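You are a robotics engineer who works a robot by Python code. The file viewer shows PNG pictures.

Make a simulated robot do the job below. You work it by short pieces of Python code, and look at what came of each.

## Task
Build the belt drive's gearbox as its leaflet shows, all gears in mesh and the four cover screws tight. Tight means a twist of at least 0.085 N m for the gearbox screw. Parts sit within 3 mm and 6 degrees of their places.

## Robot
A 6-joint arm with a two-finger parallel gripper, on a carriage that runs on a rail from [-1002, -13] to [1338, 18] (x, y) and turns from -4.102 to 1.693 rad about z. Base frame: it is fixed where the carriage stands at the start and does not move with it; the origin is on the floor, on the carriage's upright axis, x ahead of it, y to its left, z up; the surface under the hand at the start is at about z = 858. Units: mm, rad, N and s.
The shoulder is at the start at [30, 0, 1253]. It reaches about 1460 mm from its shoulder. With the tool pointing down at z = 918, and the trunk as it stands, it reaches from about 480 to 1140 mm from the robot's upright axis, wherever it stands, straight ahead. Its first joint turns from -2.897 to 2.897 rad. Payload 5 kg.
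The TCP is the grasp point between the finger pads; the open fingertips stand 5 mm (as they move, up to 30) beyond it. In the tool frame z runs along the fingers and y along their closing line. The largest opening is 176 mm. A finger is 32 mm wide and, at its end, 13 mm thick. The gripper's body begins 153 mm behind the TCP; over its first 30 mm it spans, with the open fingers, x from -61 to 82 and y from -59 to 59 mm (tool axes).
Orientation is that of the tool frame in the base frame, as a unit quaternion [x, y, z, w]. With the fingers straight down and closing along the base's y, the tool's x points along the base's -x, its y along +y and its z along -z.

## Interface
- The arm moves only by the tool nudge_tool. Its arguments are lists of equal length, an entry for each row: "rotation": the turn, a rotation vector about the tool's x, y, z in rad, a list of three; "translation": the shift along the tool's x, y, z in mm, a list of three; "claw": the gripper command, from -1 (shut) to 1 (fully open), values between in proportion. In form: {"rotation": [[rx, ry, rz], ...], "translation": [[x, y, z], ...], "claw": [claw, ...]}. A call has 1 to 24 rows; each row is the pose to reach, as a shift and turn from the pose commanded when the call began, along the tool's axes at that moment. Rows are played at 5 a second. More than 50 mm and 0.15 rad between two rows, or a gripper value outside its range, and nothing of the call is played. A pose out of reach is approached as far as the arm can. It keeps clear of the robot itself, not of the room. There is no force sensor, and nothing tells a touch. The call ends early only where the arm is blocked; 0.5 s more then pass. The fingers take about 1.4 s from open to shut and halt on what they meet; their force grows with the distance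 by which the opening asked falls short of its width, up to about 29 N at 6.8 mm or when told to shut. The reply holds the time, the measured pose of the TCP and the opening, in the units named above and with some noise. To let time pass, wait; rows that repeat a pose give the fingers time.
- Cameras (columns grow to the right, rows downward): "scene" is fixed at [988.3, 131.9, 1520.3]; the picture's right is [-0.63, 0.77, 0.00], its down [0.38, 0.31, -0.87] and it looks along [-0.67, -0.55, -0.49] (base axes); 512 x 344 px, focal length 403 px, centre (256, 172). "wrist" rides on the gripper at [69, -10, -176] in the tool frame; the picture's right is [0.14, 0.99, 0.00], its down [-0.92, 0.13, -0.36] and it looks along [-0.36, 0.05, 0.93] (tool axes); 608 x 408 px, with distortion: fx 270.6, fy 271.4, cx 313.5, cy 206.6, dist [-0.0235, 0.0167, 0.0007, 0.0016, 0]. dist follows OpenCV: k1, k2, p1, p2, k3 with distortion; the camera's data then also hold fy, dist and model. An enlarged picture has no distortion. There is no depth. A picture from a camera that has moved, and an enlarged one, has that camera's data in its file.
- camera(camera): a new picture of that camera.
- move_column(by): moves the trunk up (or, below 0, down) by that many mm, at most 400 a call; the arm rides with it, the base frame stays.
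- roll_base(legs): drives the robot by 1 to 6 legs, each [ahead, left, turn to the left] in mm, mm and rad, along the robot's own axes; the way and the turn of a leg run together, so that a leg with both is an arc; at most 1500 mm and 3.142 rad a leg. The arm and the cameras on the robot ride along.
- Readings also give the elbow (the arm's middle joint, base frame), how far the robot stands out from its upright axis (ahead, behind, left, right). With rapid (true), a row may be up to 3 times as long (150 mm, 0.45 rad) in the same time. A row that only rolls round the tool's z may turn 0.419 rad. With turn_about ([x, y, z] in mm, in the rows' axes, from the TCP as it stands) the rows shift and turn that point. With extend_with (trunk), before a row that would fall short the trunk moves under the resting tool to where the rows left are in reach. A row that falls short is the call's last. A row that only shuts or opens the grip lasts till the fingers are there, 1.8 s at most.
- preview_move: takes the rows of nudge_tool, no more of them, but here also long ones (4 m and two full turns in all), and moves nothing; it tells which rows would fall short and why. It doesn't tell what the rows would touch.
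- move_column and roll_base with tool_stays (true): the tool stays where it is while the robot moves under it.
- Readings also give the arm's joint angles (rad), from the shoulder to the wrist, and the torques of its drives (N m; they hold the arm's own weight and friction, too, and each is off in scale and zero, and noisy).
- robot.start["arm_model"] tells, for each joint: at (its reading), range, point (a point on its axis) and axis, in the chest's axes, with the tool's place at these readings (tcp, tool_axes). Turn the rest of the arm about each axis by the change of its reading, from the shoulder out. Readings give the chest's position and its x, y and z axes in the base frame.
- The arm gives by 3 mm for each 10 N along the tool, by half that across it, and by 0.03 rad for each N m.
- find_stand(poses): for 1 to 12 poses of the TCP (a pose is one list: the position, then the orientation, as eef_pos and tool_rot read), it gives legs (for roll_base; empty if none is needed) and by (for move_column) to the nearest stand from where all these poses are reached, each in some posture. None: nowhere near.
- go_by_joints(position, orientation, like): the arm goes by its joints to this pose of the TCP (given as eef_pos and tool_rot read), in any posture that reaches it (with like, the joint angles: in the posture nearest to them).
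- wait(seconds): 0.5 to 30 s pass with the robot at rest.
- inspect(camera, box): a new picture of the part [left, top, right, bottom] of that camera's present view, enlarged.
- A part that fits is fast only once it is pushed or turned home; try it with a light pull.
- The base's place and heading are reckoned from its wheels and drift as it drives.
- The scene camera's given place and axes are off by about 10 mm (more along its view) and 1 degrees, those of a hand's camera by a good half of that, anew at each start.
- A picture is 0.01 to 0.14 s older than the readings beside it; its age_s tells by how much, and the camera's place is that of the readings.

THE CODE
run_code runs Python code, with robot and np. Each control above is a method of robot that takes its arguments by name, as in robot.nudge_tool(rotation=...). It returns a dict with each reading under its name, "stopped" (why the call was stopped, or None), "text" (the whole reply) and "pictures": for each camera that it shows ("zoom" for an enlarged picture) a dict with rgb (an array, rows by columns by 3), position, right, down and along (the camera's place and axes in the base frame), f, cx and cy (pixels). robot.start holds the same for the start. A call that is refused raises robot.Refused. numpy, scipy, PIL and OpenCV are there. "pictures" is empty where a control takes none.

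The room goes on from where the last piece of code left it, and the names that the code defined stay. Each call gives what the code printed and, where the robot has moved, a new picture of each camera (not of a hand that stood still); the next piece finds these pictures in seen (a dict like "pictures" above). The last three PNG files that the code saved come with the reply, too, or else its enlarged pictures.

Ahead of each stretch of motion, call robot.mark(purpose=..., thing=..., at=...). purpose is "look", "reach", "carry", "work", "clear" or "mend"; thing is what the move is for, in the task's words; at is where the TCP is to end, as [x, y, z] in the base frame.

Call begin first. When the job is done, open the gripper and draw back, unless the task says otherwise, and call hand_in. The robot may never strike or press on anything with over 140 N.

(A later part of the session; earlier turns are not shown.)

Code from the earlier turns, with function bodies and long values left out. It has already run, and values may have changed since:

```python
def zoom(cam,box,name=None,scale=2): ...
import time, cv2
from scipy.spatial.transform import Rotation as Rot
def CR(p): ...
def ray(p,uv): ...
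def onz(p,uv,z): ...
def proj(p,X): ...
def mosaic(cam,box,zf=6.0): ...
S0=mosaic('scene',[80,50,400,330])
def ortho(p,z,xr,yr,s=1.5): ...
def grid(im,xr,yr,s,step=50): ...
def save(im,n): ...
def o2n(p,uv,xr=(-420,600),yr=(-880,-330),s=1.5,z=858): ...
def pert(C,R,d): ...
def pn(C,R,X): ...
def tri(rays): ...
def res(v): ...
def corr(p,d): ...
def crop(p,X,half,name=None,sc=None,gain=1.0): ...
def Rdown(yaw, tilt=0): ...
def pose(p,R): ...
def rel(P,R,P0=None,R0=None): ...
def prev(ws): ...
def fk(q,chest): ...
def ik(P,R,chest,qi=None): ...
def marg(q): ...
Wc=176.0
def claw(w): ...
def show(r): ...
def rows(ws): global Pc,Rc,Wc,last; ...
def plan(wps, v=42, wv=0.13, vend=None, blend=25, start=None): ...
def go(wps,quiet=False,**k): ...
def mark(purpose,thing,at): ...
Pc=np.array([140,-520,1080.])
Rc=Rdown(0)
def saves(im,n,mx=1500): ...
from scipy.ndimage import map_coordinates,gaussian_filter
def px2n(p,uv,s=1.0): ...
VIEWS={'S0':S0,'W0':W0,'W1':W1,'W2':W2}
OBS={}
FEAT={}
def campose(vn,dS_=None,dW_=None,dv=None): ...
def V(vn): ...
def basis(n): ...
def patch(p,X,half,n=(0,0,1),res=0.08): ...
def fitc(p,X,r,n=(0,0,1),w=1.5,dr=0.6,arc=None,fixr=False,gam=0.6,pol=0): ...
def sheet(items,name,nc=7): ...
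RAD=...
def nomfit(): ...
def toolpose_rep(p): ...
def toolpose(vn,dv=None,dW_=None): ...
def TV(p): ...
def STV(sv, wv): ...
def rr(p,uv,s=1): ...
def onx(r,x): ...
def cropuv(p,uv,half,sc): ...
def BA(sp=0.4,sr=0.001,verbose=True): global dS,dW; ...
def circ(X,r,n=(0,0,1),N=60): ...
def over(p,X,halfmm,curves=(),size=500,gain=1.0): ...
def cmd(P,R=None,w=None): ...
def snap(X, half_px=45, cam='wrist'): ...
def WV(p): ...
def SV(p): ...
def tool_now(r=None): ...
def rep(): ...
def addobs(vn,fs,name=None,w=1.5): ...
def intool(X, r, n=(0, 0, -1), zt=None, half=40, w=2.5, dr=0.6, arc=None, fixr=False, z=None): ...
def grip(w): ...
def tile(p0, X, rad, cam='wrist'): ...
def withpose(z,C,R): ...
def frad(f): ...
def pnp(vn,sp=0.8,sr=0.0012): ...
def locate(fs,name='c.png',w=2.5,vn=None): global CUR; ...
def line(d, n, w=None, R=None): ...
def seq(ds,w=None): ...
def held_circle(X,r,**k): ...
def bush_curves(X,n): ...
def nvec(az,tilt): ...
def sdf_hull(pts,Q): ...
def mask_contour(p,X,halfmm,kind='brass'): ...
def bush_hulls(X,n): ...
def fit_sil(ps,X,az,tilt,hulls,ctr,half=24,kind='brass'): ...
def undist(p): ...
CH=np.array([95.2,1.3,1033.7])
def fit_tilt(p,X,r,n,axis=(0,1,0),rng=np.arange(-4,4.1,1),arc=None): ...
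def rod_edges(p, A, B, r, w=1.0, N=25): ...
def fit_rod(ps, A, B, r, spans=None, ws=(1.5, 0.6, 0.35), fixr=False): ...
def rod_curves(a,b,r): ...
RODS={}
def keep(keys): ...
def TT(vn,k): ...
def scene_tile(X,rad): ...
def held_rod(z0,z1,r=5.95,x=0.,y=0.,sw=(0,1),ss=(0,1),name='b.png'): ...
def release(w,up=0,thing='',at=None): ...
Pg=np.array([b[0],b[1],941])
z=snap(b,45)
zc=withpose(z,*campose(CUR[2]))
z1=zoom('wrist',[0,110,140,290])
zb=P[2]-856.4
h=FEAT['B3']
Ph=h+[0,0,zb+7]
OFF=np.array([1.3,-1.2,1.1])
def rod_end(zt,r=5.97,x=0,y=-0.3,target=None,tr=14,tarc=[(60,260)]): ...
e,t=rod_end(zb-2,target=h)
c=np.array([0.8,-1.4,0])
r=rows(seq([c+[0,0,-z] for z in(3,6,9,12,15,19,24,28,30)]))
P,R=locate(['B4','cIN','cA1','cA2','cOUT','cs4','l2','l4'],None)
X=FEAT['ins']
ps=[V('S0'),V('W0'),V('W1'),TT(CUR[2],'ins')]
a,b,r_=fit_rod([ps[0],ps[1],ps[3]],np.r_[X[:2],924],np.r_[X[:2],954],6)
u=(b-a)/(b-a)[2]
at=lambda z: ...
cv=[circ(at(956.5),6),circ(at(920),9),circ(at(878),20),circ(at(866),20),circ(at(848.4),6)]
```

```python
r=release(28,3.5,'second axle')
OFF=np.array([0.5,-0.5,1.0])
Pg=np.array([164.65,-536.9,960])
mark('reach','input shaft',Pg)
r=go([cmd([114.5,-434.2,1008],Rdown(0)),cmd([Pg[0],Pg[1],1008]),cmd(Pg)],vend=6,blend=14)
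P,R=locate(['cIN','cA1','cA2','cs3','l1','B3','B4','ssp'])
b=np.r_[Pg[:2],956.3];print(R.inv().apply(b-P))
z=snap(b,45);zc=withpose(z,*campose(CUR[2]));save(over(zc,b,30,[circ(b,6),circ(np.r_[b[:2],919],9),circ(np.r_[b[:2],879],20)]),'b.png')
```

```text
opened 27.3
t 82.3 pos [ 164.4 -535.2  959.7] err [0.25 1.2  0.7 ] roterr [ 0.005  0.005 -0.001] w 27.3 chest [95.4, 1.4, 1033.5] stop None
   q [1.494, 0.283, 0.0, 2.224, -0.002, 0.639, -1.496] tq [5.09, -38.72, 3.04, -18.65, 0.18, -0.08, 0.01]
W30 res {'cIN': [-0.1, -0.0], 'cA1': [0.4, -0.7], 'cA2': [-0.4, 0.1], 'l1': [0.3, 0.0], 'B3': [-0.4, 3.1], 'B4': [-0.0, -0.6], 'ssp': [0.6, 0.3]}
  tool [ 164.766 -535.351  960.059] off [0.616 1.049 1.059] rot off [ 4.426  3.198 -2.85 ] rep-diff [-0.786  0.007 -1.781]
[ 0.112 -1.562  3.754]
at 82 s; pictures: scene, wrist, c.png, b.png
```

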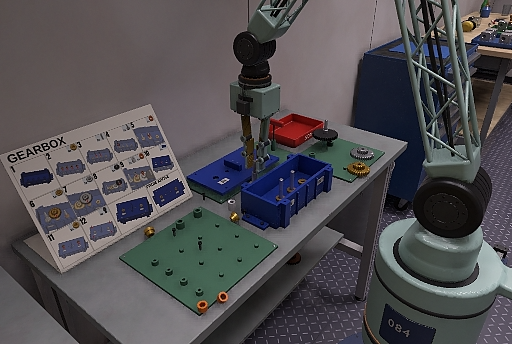

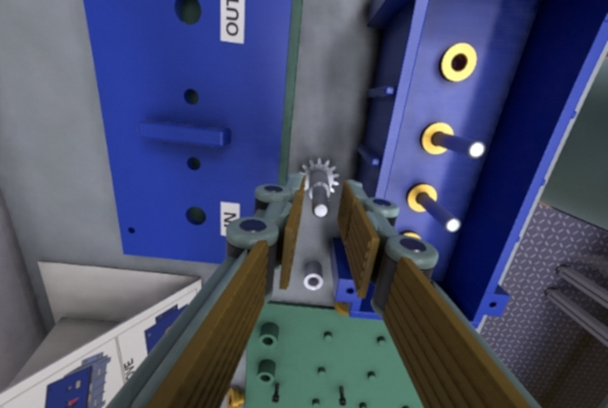

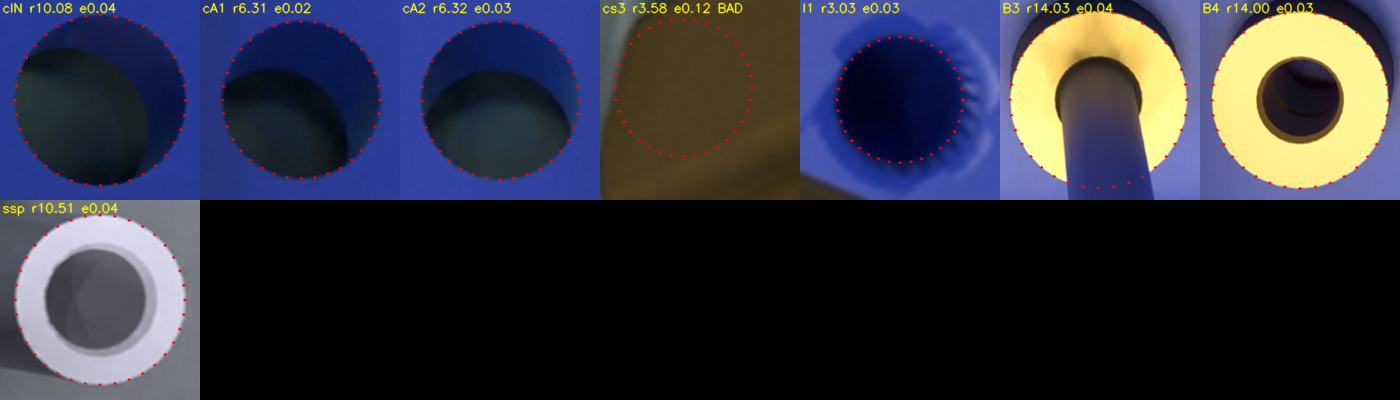

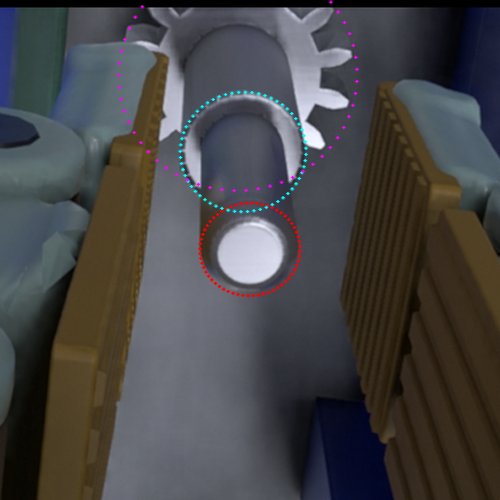

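```python
OBS.pop(('W30','B3'))
zb=P[2]-848.4
d=np.array([0,-1.5,0]);r=rows([(Pc+d,Rc,20),(Pc+d,Rc,0)]);print(r['grip_width'])
h=FEAT['B1'];Ph=h+[0,0,zb+7];OFF=np.array([0.3,-0.7,1.2])
mark('carry','input shaft',Ph)
r=go([(Pc+[0,0,103],Rc),cmd([h[0],h[1],1063],Rdown(0)),cmd(Ph)],vend=8,blend=15)
P,R=locate(['B4','cIN','cA1','cA2','cs3','l1','l3','cs1'])
A=P+R.apply([0.1,0,zb]);ax=-R.apply([0,0,1]);p0=withpose(VIEWS[CUR[2]],*campose(CUR[2]))
pw_=withpose(tile(p0,A+25*ax,30),*campose(CUR[2]));zs=scene_tile(A+40*ax,55)
cv=[circ(A+1.2*ax,6,ax),circ(A+18.6*ax,20,ax),circ(A+30.6*ax,20,ax),circ(A+70.5*ax,9,ax),circ(h,14)]
save(np.hstack([over(pw_,A+30*ax,30,cv,700,1.2),over(zs,A+40*ax,50,cv,700,1.3)]),'b.png');print(A,h-A)
```

```text
11.9
t 85.4 pos [ 224.4 -432.3  990.1] err [ 0.333 -0.579 -0.001] roterr [ 0.003  0.005 -0.001] w 11.9 chest [95.4, 1.4, 1033.5] stop None
   q [1.342, 0.126, 0.0, 2.372, 0.0, 0.646, -1.344] tq [5.44, -28.4, 2.62, -19.32, -0.06, -0.11, 0.05]
W31 res {'cIN': [-0.2, -0.1], 'cA1': [0.3, -0.6], 'cs3': [-0.3, 0.8], 'l1': [-0.9, -0.0], 'l3': [0.2, -0.5], 'cs1': [0.3, 0.3]}
  tool [ 224.22  -430.795  990.174] off [0.153 0.926 0.073] rot off [ 1.691  2.706 -2.691] rep-diff [-0.463  0.344  0.101]
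[ 224.153 -430.718  878.515] [ 0.214 -1.703 -5.873]
at 85 s; pictures: scene, wrist, c.png, b.png
```

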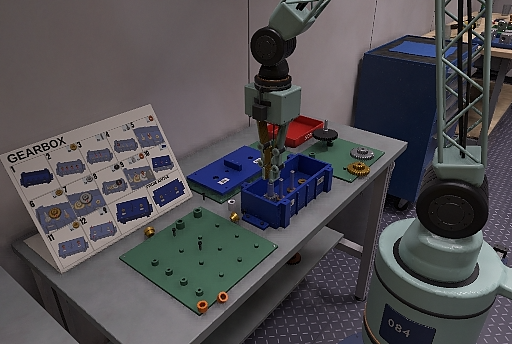

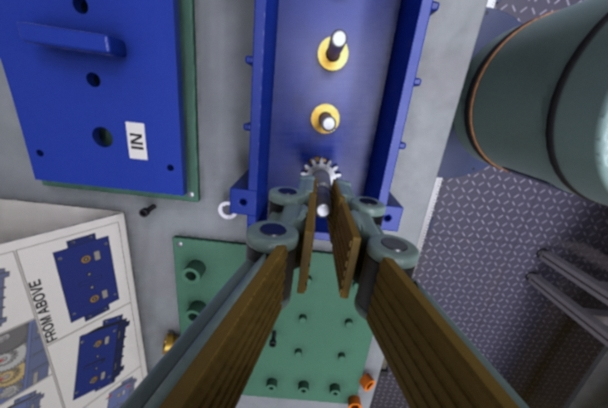

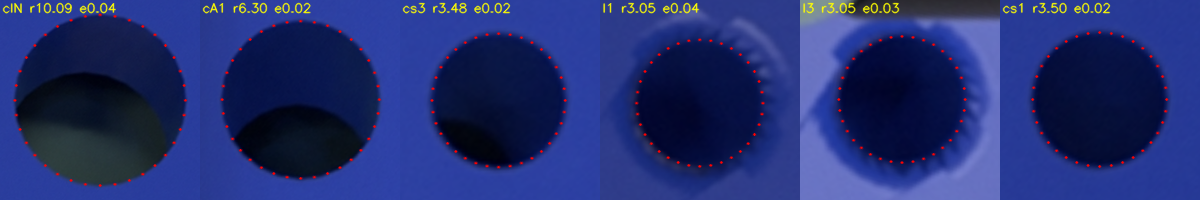

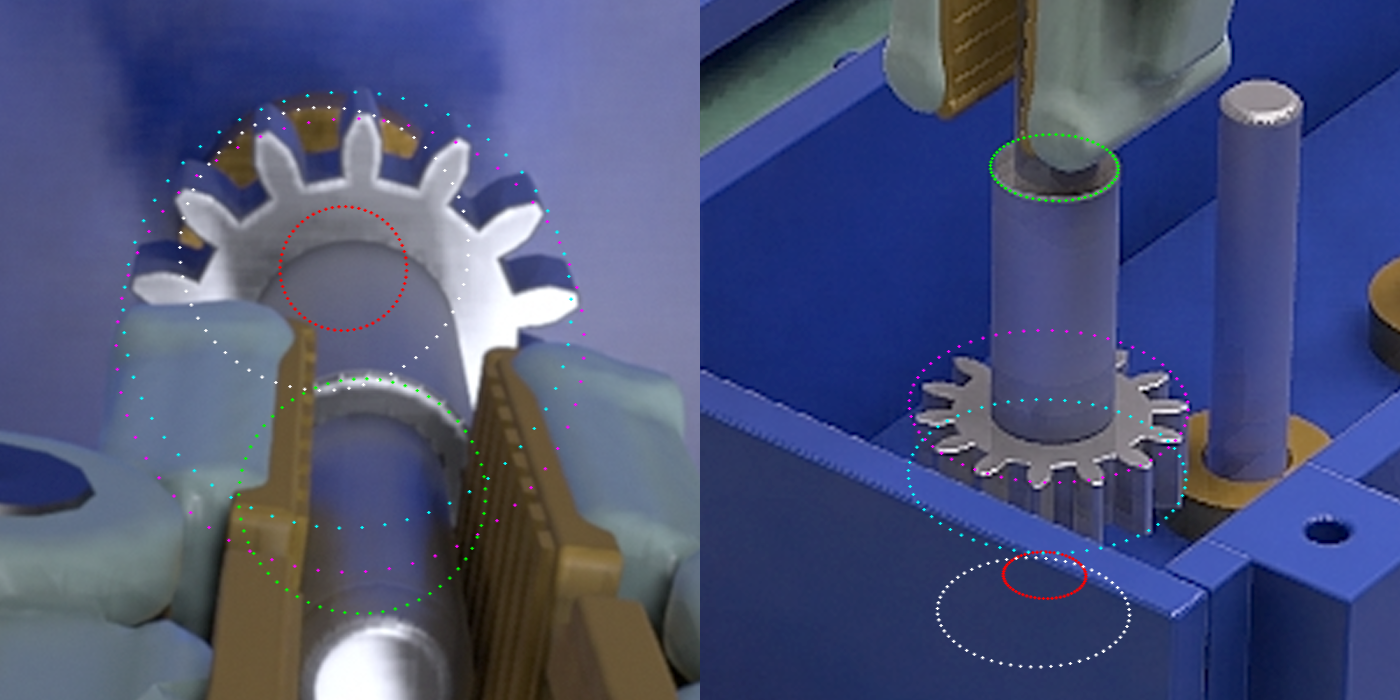

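```python
def gear_pts(N,m=2.5,bl=0.75,ra=None,k=7):
    rp=m*N/2;rb=rp*np.cos(np.radians(20));ra=ra or rp+0.9*m;inv=lambda a:np.tan(a)-a
    rs=np.linspace(rp-1.0*m,ra-0.25,k)
    ha=(np.pi*m/2-bl)/(2*rp)+inv(np.radians(20))-inv(np.arccos(np.minimum(1,rb/rs)))
    pts=[];nr=[]
    for sg in(-1,1):
        q=np.c_[rs*np.cos(sg*ha),rs*np.sin(sg*ha)];t=np.gradient(q,axis=0);n=np.c_[-t[:,1],t[:,0]]*sg;pts.append(q);nr.append(n/np.linalg.norm(n,axis=1)[:,None])
    pts.append([[ra,0]]);nr.append([[1,0]]);pts=np.vstack(pts);nr=np.vstack(nr)
    P_=[];N_=[]
    for i in range(N):
        a=2*np.pi*i/N;Q=np.array([[np.cos(a),np.sin(a)],[-np.sin(a),np.cos(a)]]);P_.append(pts@Q);N_.append(nr@Q)
    return np.vstack(P_),np.vstack(N_)
def rot2(a): return np.array([[np.cos(a),np.sin(a)],[-np.sin(a),np.cos(a)]])
def gear3(X,N,ph,**k):
    q=gear_pts(N,**k)[0]@rot2(np.radians(ph));return np.asarray(X)+np.c_[q,np.zeros(len(q))]
from scipy.optimize import minimize
def fit_gear(p,X,N,w=1.5,arc=None,bl=0.75,ph0=None,fixc=False):
    # horizontal gear face at X; phase: base-frame angle of a tooth, degrees
    res=0.1;half=1.25*N+w+5;im,g=patch(p,X,half,(0,0,1),res);F=(im/255.)**0.6
    gx=np.stack([gaussian_filter(F[...,c],2.0,order=(0,1)) for c in range(3)],-1);gy=np.stack([gaussian_filter(F[...,c],2.0,order=(1,0)) for c in range(3)],-1)
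    pts,nr=gear_pts(N,bl=bl)
    def sc(v,order=1,s=1.0):
        Q=rot2(np.radians(v[2]));q=pts@Q;n=nr@Q
        if arc is not None:
            td=np.degrees(np.arctan2(q[:,1],q[:,0]));k=np.any([((td-a0)%360)<=((a1-a0)%360) for a0,a1 in arc],0);q=q[k];n=n[k]
        q=q*s+v[:2];I=(q[:,1]-g[0])/res;J=(q[:,0]-g[0])/res
        if order==0:
            I=np.rint(I).astype(int);J=np.rint(J).astype(int);d=gx[I,J]*n[:,:1]+gy[I,J]*n[:,1:]
        else: d=np.stack([map_coordinates(gx[...,c],[I,J],order=1)*n[:,0]+map_coordinates(gy[...,c],[I,J],order=1)*n[:,1] for c in range(3)],-1)
        return np.sqrt(np.linalg.norm(d,axis=1)).mean()
    o=[0] if fixc else np.arange(-w,w+.01,0.3);dp=np.degrees(0.25/(1.25*N))
    phs=np.arange(0,360/N,dp) if ph0 is None else ph0+np.arange(-4,4.1)*dp
    best=max(((sc(np.array([x,y,ph]),0),x,y,ph) for x in o for y in o for ph in phs))
    v=np.r_[best[1:],1.0]
    if not fixc: v=minimize(lambda v:-sc(v,1,v[3]),v,method='Nelder-Mead',options=dict(initial_simplex=v+np.vstack([np.zeros(4),np.diag([.15,.15,dp/2,.004])]),xatol=1e-3,fatol=1e-6)).x
    Xc=np.asarray(X)+[v[0],v[1],0];ph=v[2]%(360/N)
    print('gear',N,Xc,'phase',round(ph,2),'scale',round(v[3],4),'score',round(sc(v,1,v[3]),3))
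    vis=cv2.resize(im,(600,600),interpolation=cv2.INTER_CUBIC);s=600/len(g)
    for q in pts@rot2(np.radians(v[2]))*v[3]+v[:2]: cv2.circle(vis,(int(((q[0]-g[0])/res+.5)*s*16-8),int(((q[1]-g[0])/res+.5)*s*16-8)),14,(255,0,0),-1,cv2.LINE_AA,4)
    return dict(X=Xc,ph=ph,s=v[3],vis=vis)
g1=fit_gear(pw_,A+30.6*ax,14,arc=[(75,270)]);g2=fit_gear(zs,A+30.6*ax,14,arc=[(250,170)]);print(A+30.6*ax)
g3=fit_gear(V('W1'),[164.6,-536.9,879],14,arc=[(50,290)])
save(np.hstack([g1['vis'],g2['vis'],g3['vis']])[:,:1500],'a.png')
```

```text
gear 14 [ 223.096 -430.676  909.115] phase 5.28 scale 0.977 score 0.286
gear 14 [ 225.292 -429.237  909.115] phase 5.64 scale 1.0021 score 0.28
[ 224.144 -430.739  909.115]
gear 14 [ 164.11  -536.892  879.   ] phase 5.51 scale 0.9853 score 0.321
at 85 s; pictures: a.png
```

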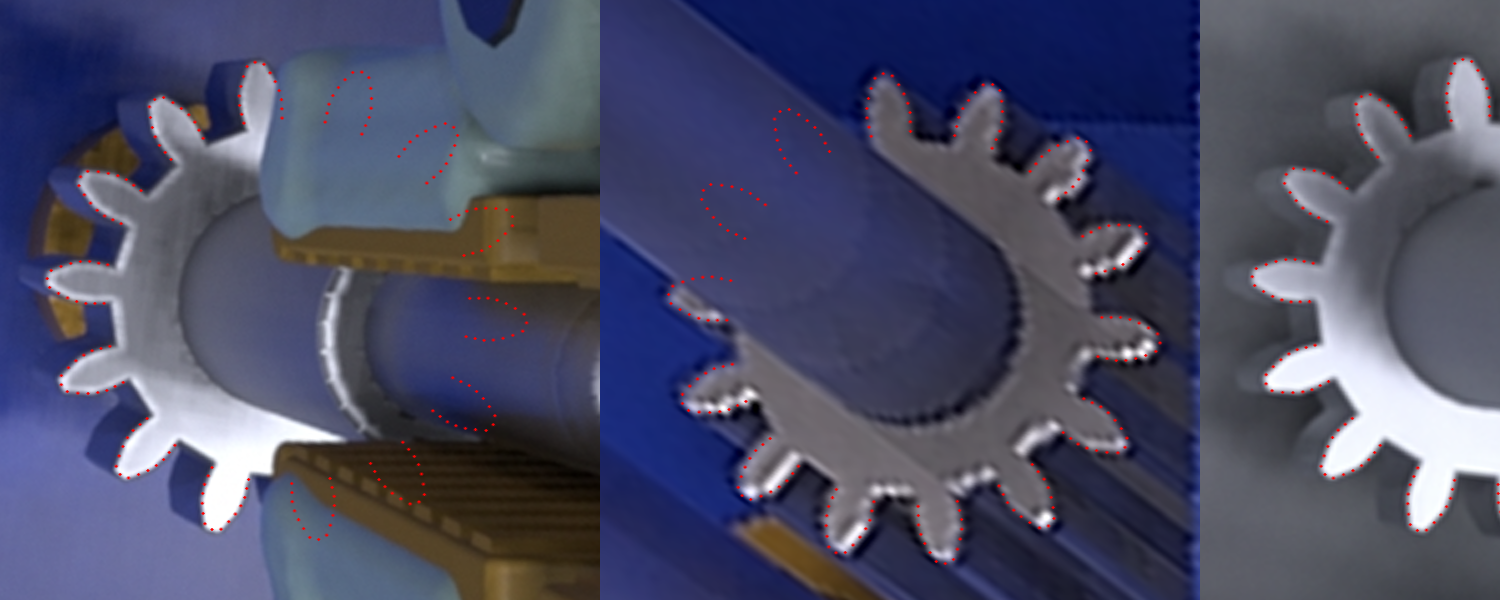

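```python
mark('work','input shaft',[225,-432.5,966])
c=np.array([1.1,-1.6,0])
r=rows(seq([c+[0,0,-z] for z in(1.5,4,7,10,14,18,22,25,27)]));show(r)
P,R=locate(['cIN','cA1','cs3','l1','l3','cs1'],None)
A=P+R.apply([0.1,0,zb]);print('bottom',A)
p0=withpose(VIEWS[CUR[2]],*campose(CUR[2]));pw_=withpose(tile(p0,A+25*ax,30),*campose(CUR[2]))
g1=fit_gear(pw_,A+29.2*ax,14,arc=[(85,265)]);save(g1['vis'],'a.png')
```

```text
t 87.3 pos [ 225.7 -434.2  965.8] err [ 0.533 -0.879  2.699] roterr [ 0.007 -0.005 -0.001] w 11.9 chest [95.3, 1.6, 1033.6] stop None
   q [1.347, 0.166, 0.0, 2.389, 0.014, 0.59, -1.36] tq [5.42, -26.52, 2.77, -18.19, 0.3, -1.48, -0.29]
W32 res {'cIN': [-0.3, 0.2], 'cA1': [0.6, -0.2], 'cs3': [0.2, 0.2], 'l1': [-0.3, -0.0], 'l3': [0.0, -0.6], 'cs1': [-0.3, 0.1]}
  tool [ 225.424 -434.769  967.519] off [ 0.257 -1.448  4.418] rot off [ 5.537 -6.492 -2.366] rep-diff [-0.564  0.039 -0.487]
bottom [ 226.385 -434.264  855.865]
gear 14 [ 224.415 -433.423  885.065] phase 4.47 scale 0.9879 score 0.325
at 87 s; pictures: scene, wrist, a.png
```

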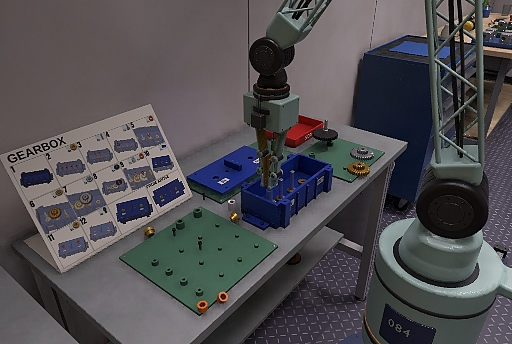

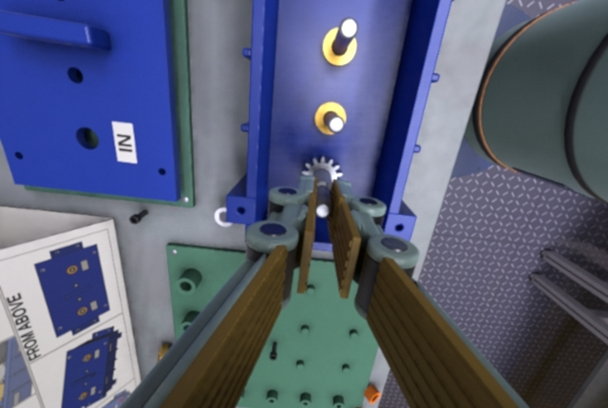

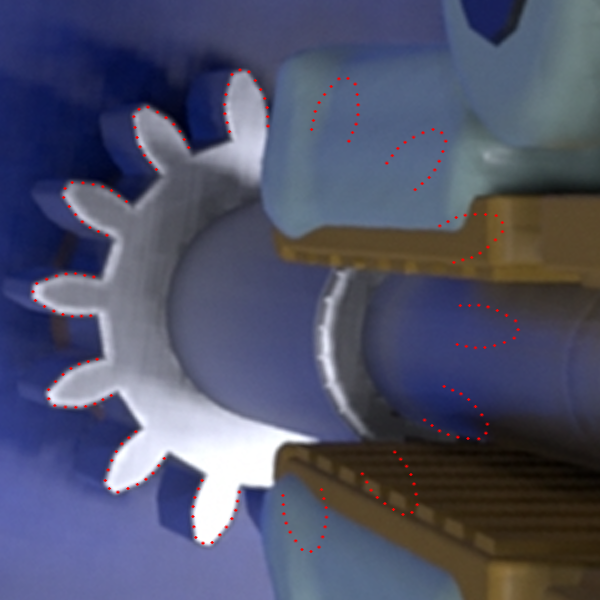

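```python
def sp_hulls(X,n,L=14): return [np.vstack([circ(X,10.5,n,48),circ(X-L*n,10.5,n,48)])]
def sp_curves(X,n,L=14): return [circ(X,10.5,n),circ(X-L*np.array(n),10.5,n),circ(X,7.2,n)]
ps=[V('S0'),V('W1'),V('W2'),V('W3'),TT('W16','osp2')]
X=np.array([551,-305,864.])
v=fit_sil(ps,X,90,35,sp_hulls,X-7*nvec(90,35),half=17,kind='orange');O2=(v[:3],nvec(*v[3:]));O2v=v
save(np.vstack([np.hstack([over(p,O2[0]-7*O2[1],20,sp_curves(*O2),300,1.2) for p in ps]),np.hstack([over(p,FEAT['osp1']-[0,0,7],20,sp_curves(FEAT['osp1'],[0,0,1]),300,1.2) for p in ps])]),'a.png')
print(FEAT['osp1'])
```

```text
[ 550.788 -305.964  865.653   90.085   30.477] med 0.14611689821649676
[ 597.267 -321.593  870.126]
at 87 s; pictures: a.png
```

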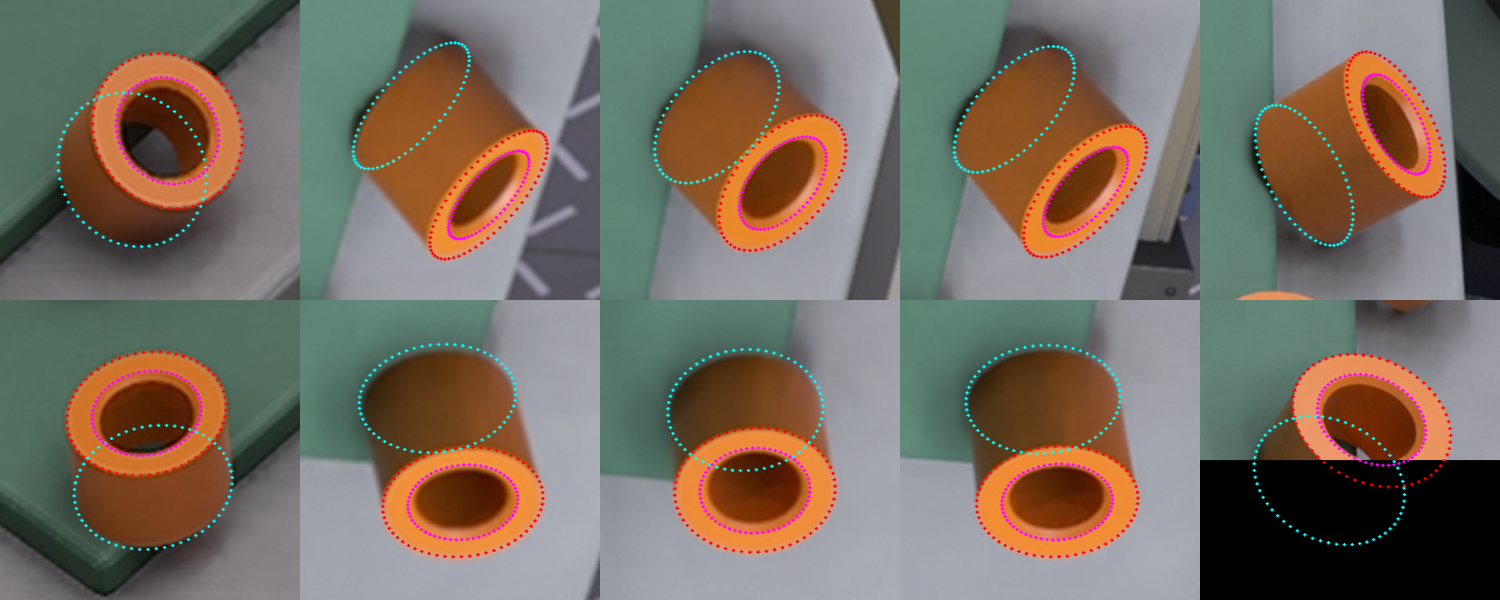

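```python
r=release(33,3,'input shaft')
OFF=np.array([1.8,0.2,0.6])
X=FEAT['osp1'];Pg=np.array([X[0]+2,X[1],890.6])
mark('reach','orange spacer',Pg)
r=go([cmd([225.5,-433,1012],Rdown(0)),cmd([400,-385,1000]),cmd([Pg[0],Pg[1],940]),cmd(Pg)],vend=6,blend=25)
P,R=locate(['k1','k2','k3','k4','osp1'])
Xt=R.inv().apply(X-P);f=held_circle(Xt,10.5)
save(over(TV(f['z']),f['X'],30,[circ(f['X'],10.5)]),'b.png')
```

```text
opened 33.2
t 91.7 pos [ 598.6 -322.7  888.6] err [ 1.133 -0.907 -1.4  ] roterr [ 0.001  0.003 -0.001] w 33.2 chest [95.5, 1.3, 1033.5] stop None
   q [0.6, 0.414, 0.0, 2.213, 0.002, 0.515, -0.602] tq [5.62, -45.65, 2.84, -17.24, 0.04, 0.02, 0.02]
W33 res {'k1': [-0.2, -0.4], 'k2': [0.0, 0.4], 'k3': [-0.3, 0.5], 'k4': [-0.1, 0.6], 'osp1': [0.2, -0.4]}
  tool [ 596.699 -322.871  889.52 ] off [-0.768 -1.078 -0.48 ] rot off [ 1.066  2.27  -1.286] rep-diff [-0.288  0.764 -1.071]
held [-0.563  1.295 19.394] r 10.485 rms 0.034 by size [-0.657  1.318 19.65 ]
at 92 s; pictures: scene, wrist, c.png, b.png
```

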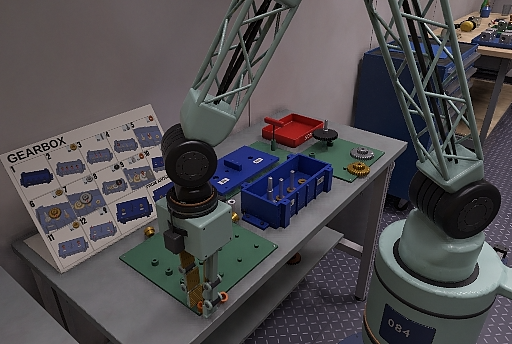

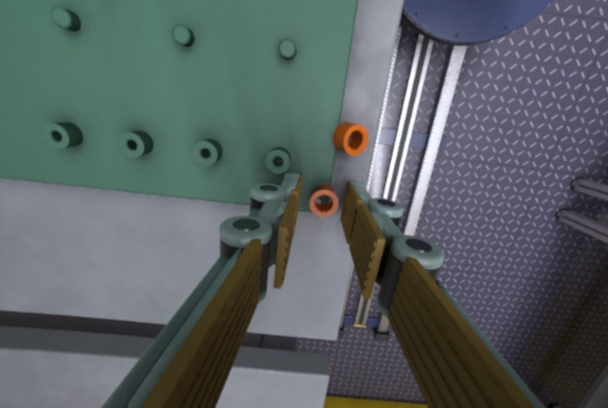

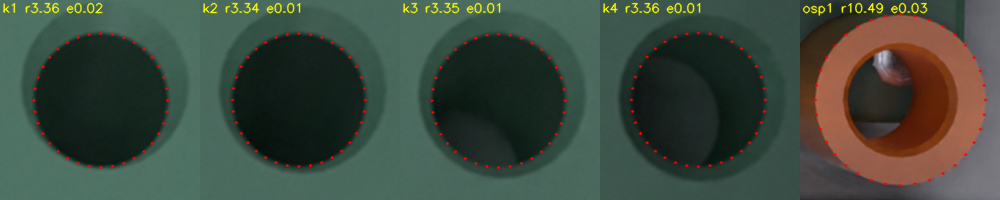

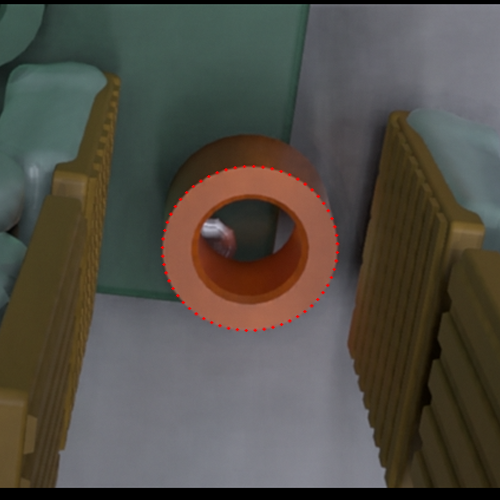

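```python
keep(dict(osp2=(O2[0],20)))
d=np.array([0,1.2,0]);r=rows([(Pc+d,Rc,28),(Pc+d,Rc,0)]);print(r['grip_width'])
zt=19.4
h=np.array([114.4,-433.8,935.4]);Ph=h+[-0.6,0,zt+14+8];OFF=np.array([0.9,-0.8,1.3])
mark('carry','orange spacer',Ph)
r=go([(Pc+[0,0,50],Rc),cmd([400,-380,1015],Rdown(0)),cmd([Ph[0],Ph[1],1015]),cmd(Ph)],vend=8,blend=22)
P,R=locate(['B4','cIN','cA1','cA2','cOUT','cs4','l2','l4'])
f=held_circle([-0.6,0,zt],10.5)
def axle_top(h,ztop=935.4,sw=(0,0.6),name='b.png',zlo=880):
    P,R,vn=CUR;p0=withpose(VIEWS[vn],*campose(vn));A=np.r_[h[:2],zlo];B=np.r_[h[:2],ztop-2]
    ps=[withpose(tile(p0,(A+B)/2,22),*campose(vn)),scene_tile((A+B)/2,40)]
    a,b,_=fit_rod(ps,A,B,5.97,spans=[sw,(0.15,1)],fixr=True)
    save(np.hstack([over(p,(a+b)/2,hm,rod_curves(a,b,5.97),600,1.3) for p,hm in zip(ps,(25,45))]),name);return a,b
a,b=axle_top(h)
bot=P+R.apply(f['X']+[0,0,14]);print(bot,b-bot)
```

```text
20.1
t 96.3 pos [ 113.2 -434.3  976.9] err [ 0.3 -1.3  1.4] roterr [ 0.001  0.003 -0.001] w 20.1 chest [95.4, 1.3, 1033.5] stop None
   q [1.593, 0.133, 0.0, 2.402, 0.002, 0.607, -1.597] tq [5.31, -27.79, 2.92, -18.31, 0.14, -0.1, -0.04]
W34 res {'B4': [0.3, -0.0], 'cIN': [0.1, -0.3], 'cA1': [0.2, -0.3], 'cA2': [-0.3, 0.1], 'cOUT': [0.0, 0.5], 'cs4': [-0.2, -0.1], 'l2': [-0.2, -0.1], 'l4': [-0.0, 0.1]}
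  tool [ 113.831 -434.596  978.233] off [ 0.931 -1.596  2.733] rot off [ 0.321  0.464 -2.568] rep-diff [-0.227  0.262  0.583]
held [ 0.21  -0.013 19.4  ] r 10.412 rms 0.065 by size [-0.35   0.114 20.956]
rod [ 114.167 -434.1    880.   ] [ 114.255 -433.94   933.4  ] r 5.97 med 0.03 lean deg [0.095 0.171]
[ 113.705 -434.631  944.833] [  0.55    0.691 -11.433]
at 96 s; pictures: scene, wrist, c.png, b.png
```

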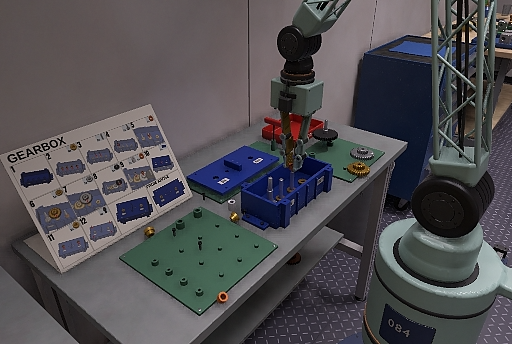

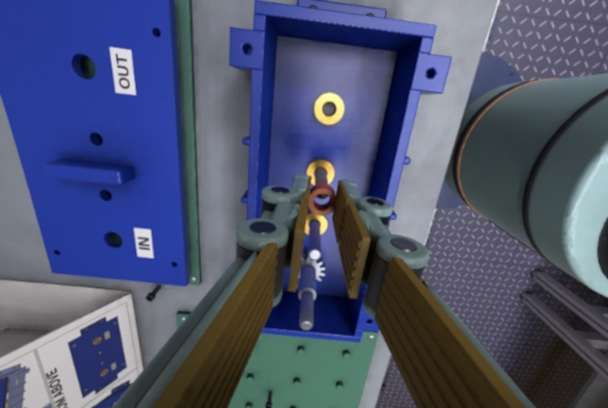

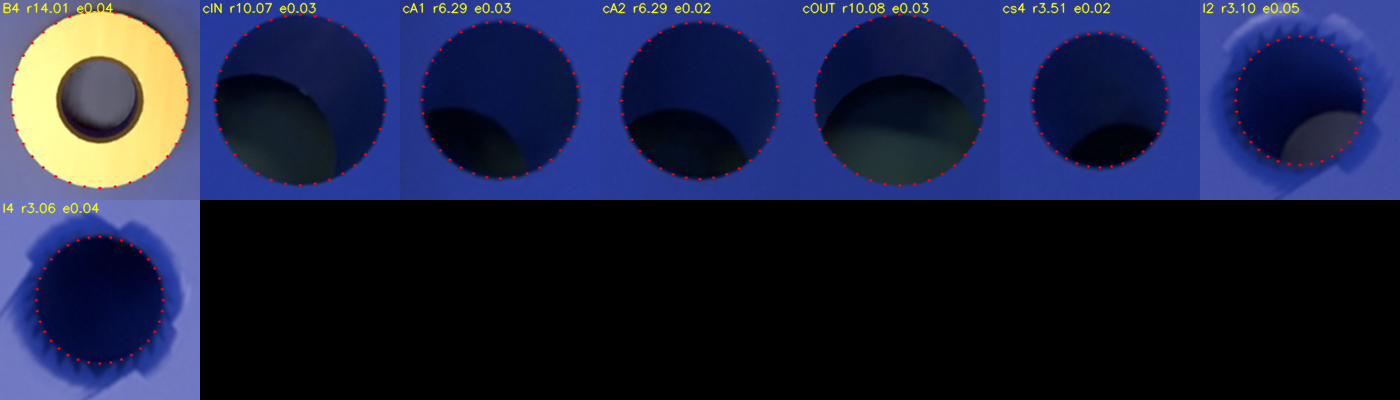

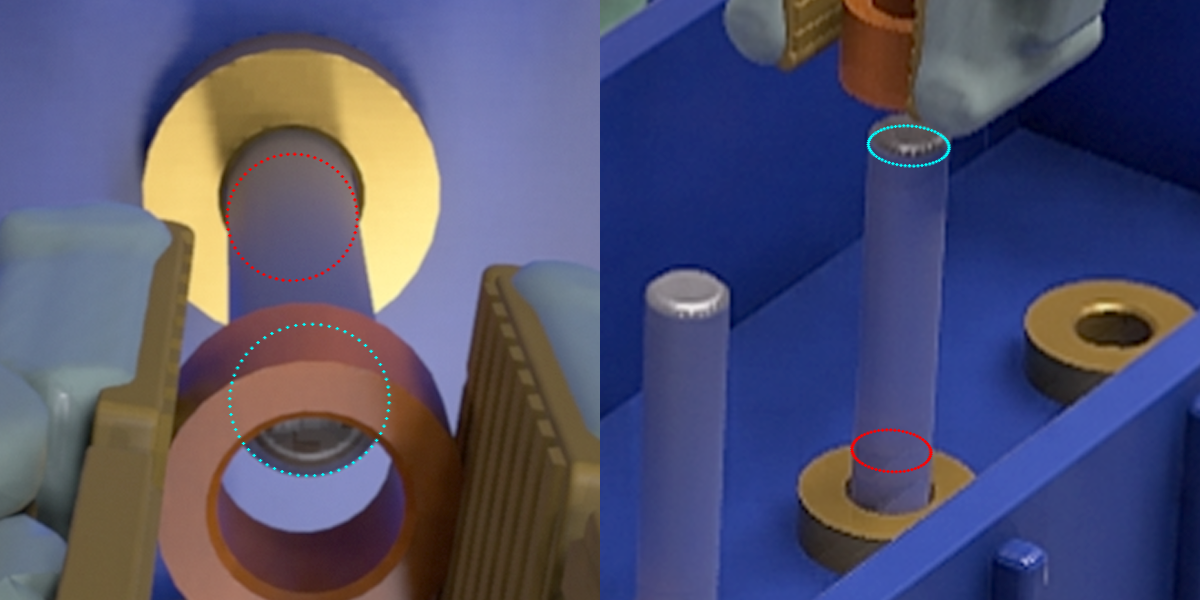

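```python
mark('work','orange spacer',[114.3,-433.9,907])
c=np.array([0.3,0.6,0])
r=rows(seq([c+[0,0,-z] for z in(4,8,12,17,26,38,50,60,67,71,72.5)]));show(r)
P,R=locate(['B4','cA1','cA2','cs4','l2','l4'],None)
f=held_circle([-0.3,0,20.9],10.48);print('top',P+R.apply(f['X']))
# gold gear from the pictures so far
for vn,X in[('W0',[-143,-338,882.5]),('S0',[-143,-338,882.5])]:
    pass
gS=onz(V('S0'),proj(S0,[600-1173/1.5,-880+766/1.5,858]),882.6);print(gS)
fs=fitc(V('S0'),gS,6.1,w=2);fw=fitc(V('W0'),fs['X'],6.1,w=2.5);print(fs['X'],fw['X'],fs['r'],fw['r'])
FEAT['gg']=tri([(V(v)['position'],f_['X']-V(v)['position']) for v,f_ in(('S0',fs),('W0',fw))]);print(FEAT['gg'],FEAT['sg']);RAD['gg']=6.08
OBS['S0','gg']=(fs['n'],0.00012);OBS['W0','gg']=(fw['n'],0.0002)
G=FEAT['gg']
g1=fit_gear(V('W0'),G,14,w=0.6);g2=fit_gear(V('W0'),G-[0,0,14],28,w=0.9)
save(np.hstack([g1['vis'],g2['vis']]),'a.png')
```

```text
t 98.7 pos [ 114.6 -432.3  905.2] err [1.4 0.1 2.2] roterr [ 0.003  0.001 -0.001] w 20.1 chest [95.4, 1.3, 1033.5] stop None
   q [1.593, 0.25, 0.0, 2.478, 0.002, 0.415, -1.597] tq [5.26, -31.54, 2.85, -14.13, 0.12, 0.27, -0.02]
W35 res {'B4': [0.1, 0.1], 'cA1': [0.2, -0.3], 'cA2': [-0.4, 0.0], 'l2': [0.1, 0.2], 'l4': [-0.0, -0.0]}
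  tool [ 114.218 -432.648  906.342] off [ 1.018 -0.248  3.342] rot off [ 2.042  0.143 -3.061] rep-diff [ 0.16  -0.146 -0.401]
held [-0.304  0.113 20.9  ] r 10.497 rms 0.075 by size [-0.195  0.088 20.599]
top [ 114.582 -432.515  885.443]
[-145.357 -341.279  882.6  ]
[-145.367 -341.403  882.6  ] [-145.092 -341.154  882.6  ] 5.929426335041722 6.030737502396906
[-145.083 -341.282  882.762] [-257.554 -383.761  882.708]
gear 14 [-145.134 -341.409  882.762] phase 3.43 scale 0.9807 score 0.244
gear 28 [-145.134 -341.38   868.762] phase 9.87 scale 0.9951 score 0.281
at 99 s; pictures: scene, wrist, a.png
```

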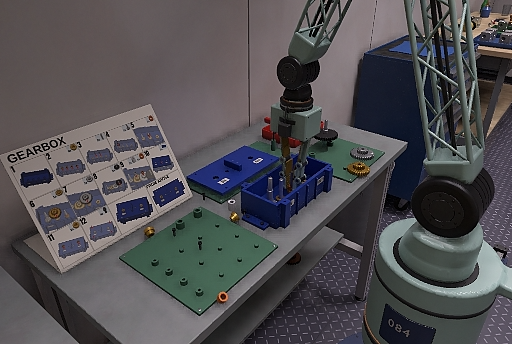

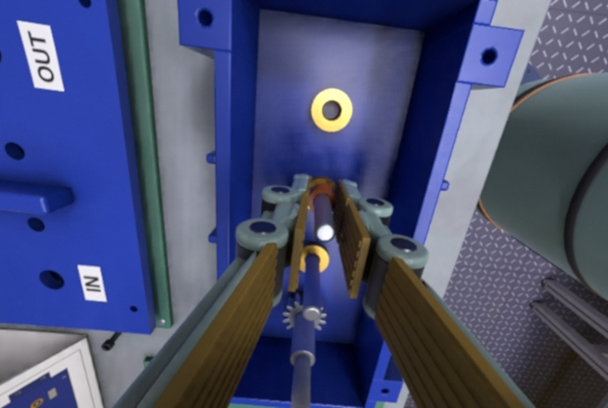

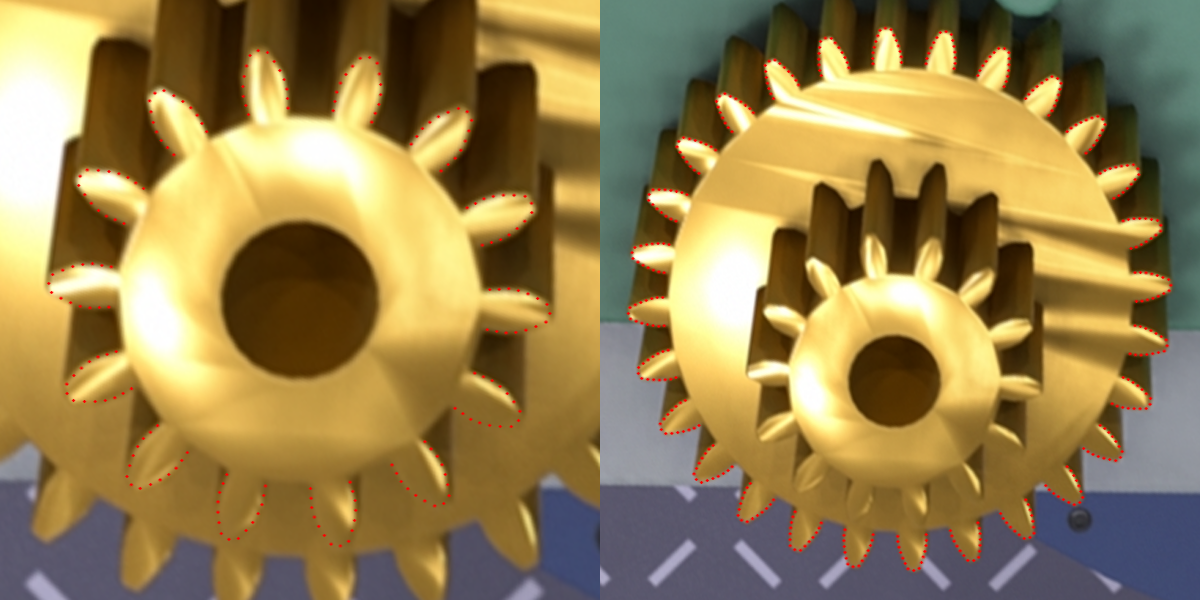

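```python
r=release(32,1.5,'orange spacer')
OFF=np.array([0.3,-0.3,1.0]);ROFF=Rot.from_rotvec([0.002,0.002,-0.002])
Pg=np.r_[G[:2],G[2]-8.5+30.1];Rg=Rdown(3.4)
print(ik(Pg,Rg,CH),prev([(Pg,Rg)]))
mark('reach','brass gear',Pg)
r=go([cmd([114.3,-433.8,990],Rdown(0),32),cmd([-40,-405,990],Rdown(2),54),cmd([Pg[0],Pg[1],950],Rg),cmd(Pg)],vend=6,blend=22)
P,R=locate(['gg','sg','hold','l2','l4'])
p0=withpose(VIEWS[CUR[2]],*campose(CUR[2]));pw_=withpose(tile(p0,G,36),*campose(CUR[2]))
g1=fit_gear(pw_,G,14,w=0.6,arc=[(120,240),(300,60)]);print(R.inv().apply(g1['X']-P),'yaw',np.degrees(np.arctan2(*(-R.apply([1,0,0]))[[1,0]])))
save(over(pw_,G,42,[gear3(g1['X'],14,g1['ph'])],700),'b.png')
```

```text
opened 31.6
(array([ 2.239,  0.255,  0.   ,  2.476, -0.   ,  0.41 , -2.298]), np.float64(4.000100616198118e-26)) every row is in reach
t 102.3 pos [-143.6 -341.1  904.7] err [ 1.783 -0.118  1.338] roterr [-0.002 -0.     0.001] w 53.6 chest [95.4, 1.4, 1033.5] stop None
   q [2.239, 0.251, 0.0, 2.477, 0.014, 0.414, -2.314] tq [4.43, -33.19, 3.16, -15.11, 0.11, -0.15, -0.02]
W36 res {'gg': [-0.0, 0.1], 'hold': [0.1, -0.5], 'l2': [-0.0, 0.0], 'l4': [0.0, 0.2]}
  tool [-144.651 -341.433  906.104] off [ 0.732 -0.451  2.742] rot off [-1.96  -2.903 -2.116] rep-diff [ 0.618  0.015 -0.121]
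gear 14 [-145.184 -341.275  882.762] phase 3.66 scale 0.9856 score 0.223
[ 0.632  0.288 23.338] yaw 3.3938876312381216
at 102 s; pictures: scene, wrist, c.png, b.png
```

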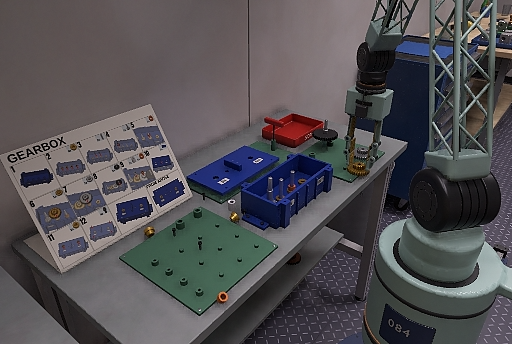

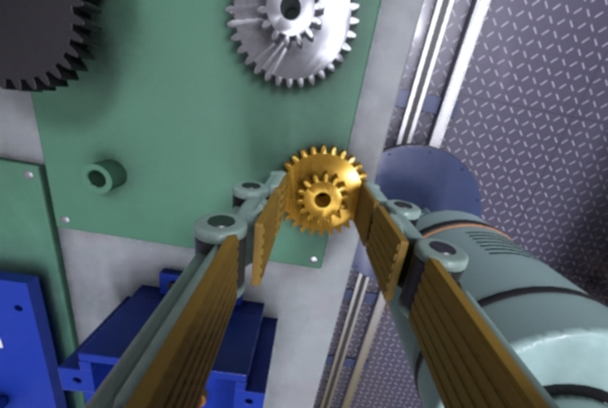

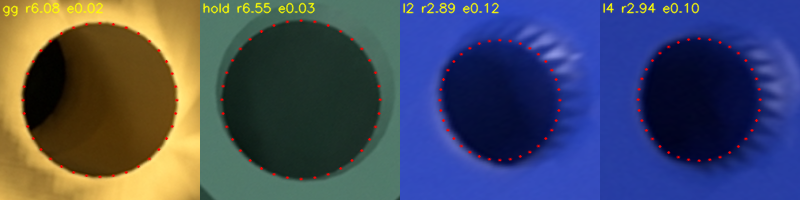

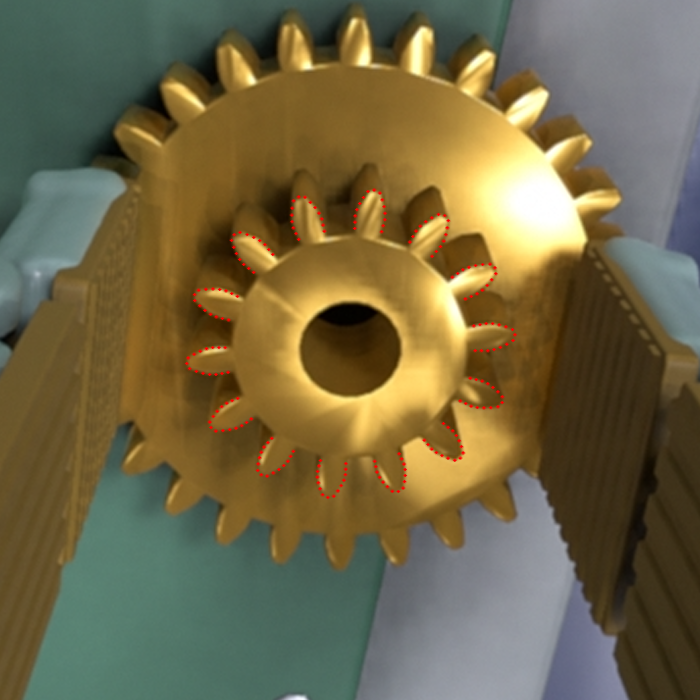

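```python
keep(dict(sg=(FEAT['sg']-[0,0,10],48),og=([-243,-522,900],55)))
d=np.array([-0.4,0.2,-1.5]);r=rows([(Pc+d,Rc,47),(Pc+d,Rc,0)]);print(r['grip_width'])
zt=21.8
h=np.array([171.9,-432.6,935.4]);Ph=h+[0,0,zt+26.3+9];OFF=np.array([0.3,-0.5,1.5])
mark('carry','brass gear',Ph)
r=go([(Pc+[0,0,70],Rc),cmd([-60,-410,1008],Rdown(1)),cmd([Ph[0],Ph[1],1008],Rdown(-1)),cmd(Ph)],vend=8,blend=22)
P,R=locate(['B4','cIN','cA1','cA2','cOUT','cs4','cs3','l1','l2','l4'])
f=held_circle([0,0,zt],6.08)
def VT(X,rad):
    vn=CUR[2];return withpose(tile(withpose(VIEWS[vn],*campose(vn)),X,rad),*campose(vn))
Gt=P+R.apply(f['X']);pw_=VT(Gt,40)
gw=fit_gear(pw_,Gt-[0,0,14],28,w=0.6,arc=[(125,235),(325,35)])
zs=scene_tile(Gt-[0,0,14],42);gs=fit_gear(zs,Gt-[0,0,14],28,w=0.9,arc=[(290,120)])
zi=scene_tile([224.4,-432.4,900],45);gi=fit_gear(zi,[224.4,-432.4,884.8],14,w=1.2,arc=[(140,300)])
save(np.hstack([cv2.resize(g['vis'],(500,500)) for g in(gw,gs,gi)]),'a.png')
save(np.hstack([over(pw_,Gt,50,[],700),over(scene_tile([190,-432,920],70),[190,-432,920],70,[],700,1.3)]),'b.png')
```

```text
38.7
t 106.1 pos [ 172.8 -434.   991.9] err [ 1.2 -1.9  0.9] roterr [ 0.     0.004 -0.003] w 38.7 chest [95.4, 1.4, 1033.5] stop None
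   q [1.457, 0.112, 0.0, 2.384, -0.003, 0.646, -1.44] tq [5.73, -28.77, 2.5, -20.58, 0.18, -0.16, 0.03]
W37 res {'B4': [0.1, -0.1], 'cIN': [-0.4, 0.2], 'cA1': [0.2, -0.2], 'cA2': [0.1, 0.2], 'cs3': [0.0, -0.1]}
  tool [ 172.348 -432.664  992.37 ] off [ 0.748 -0.564  1.37 ] rot off [ 1.332  3.309 -2.986] rep-diff [-0.073 -0.482 -0.192]
held [ 0.569 -0.026 21.8  ] r 6.076 rms 0.03 by size [ 0.528 -0.016 21.916]
gear 28 [ 171.701 -432.657  956.571] phase 5.33 scale 0.9961 score 0.24
gear 28 [ 171.836 -432.384  956.571] phase 5.38 scale 1.0038 score 0.224
gear 14 [ 224.255 -433.732  884.8  ] phase 25.66 scale 1.0038 score 0.12
at 106 s; pictures: scene, wrist, c.png, a.png, b.png
```

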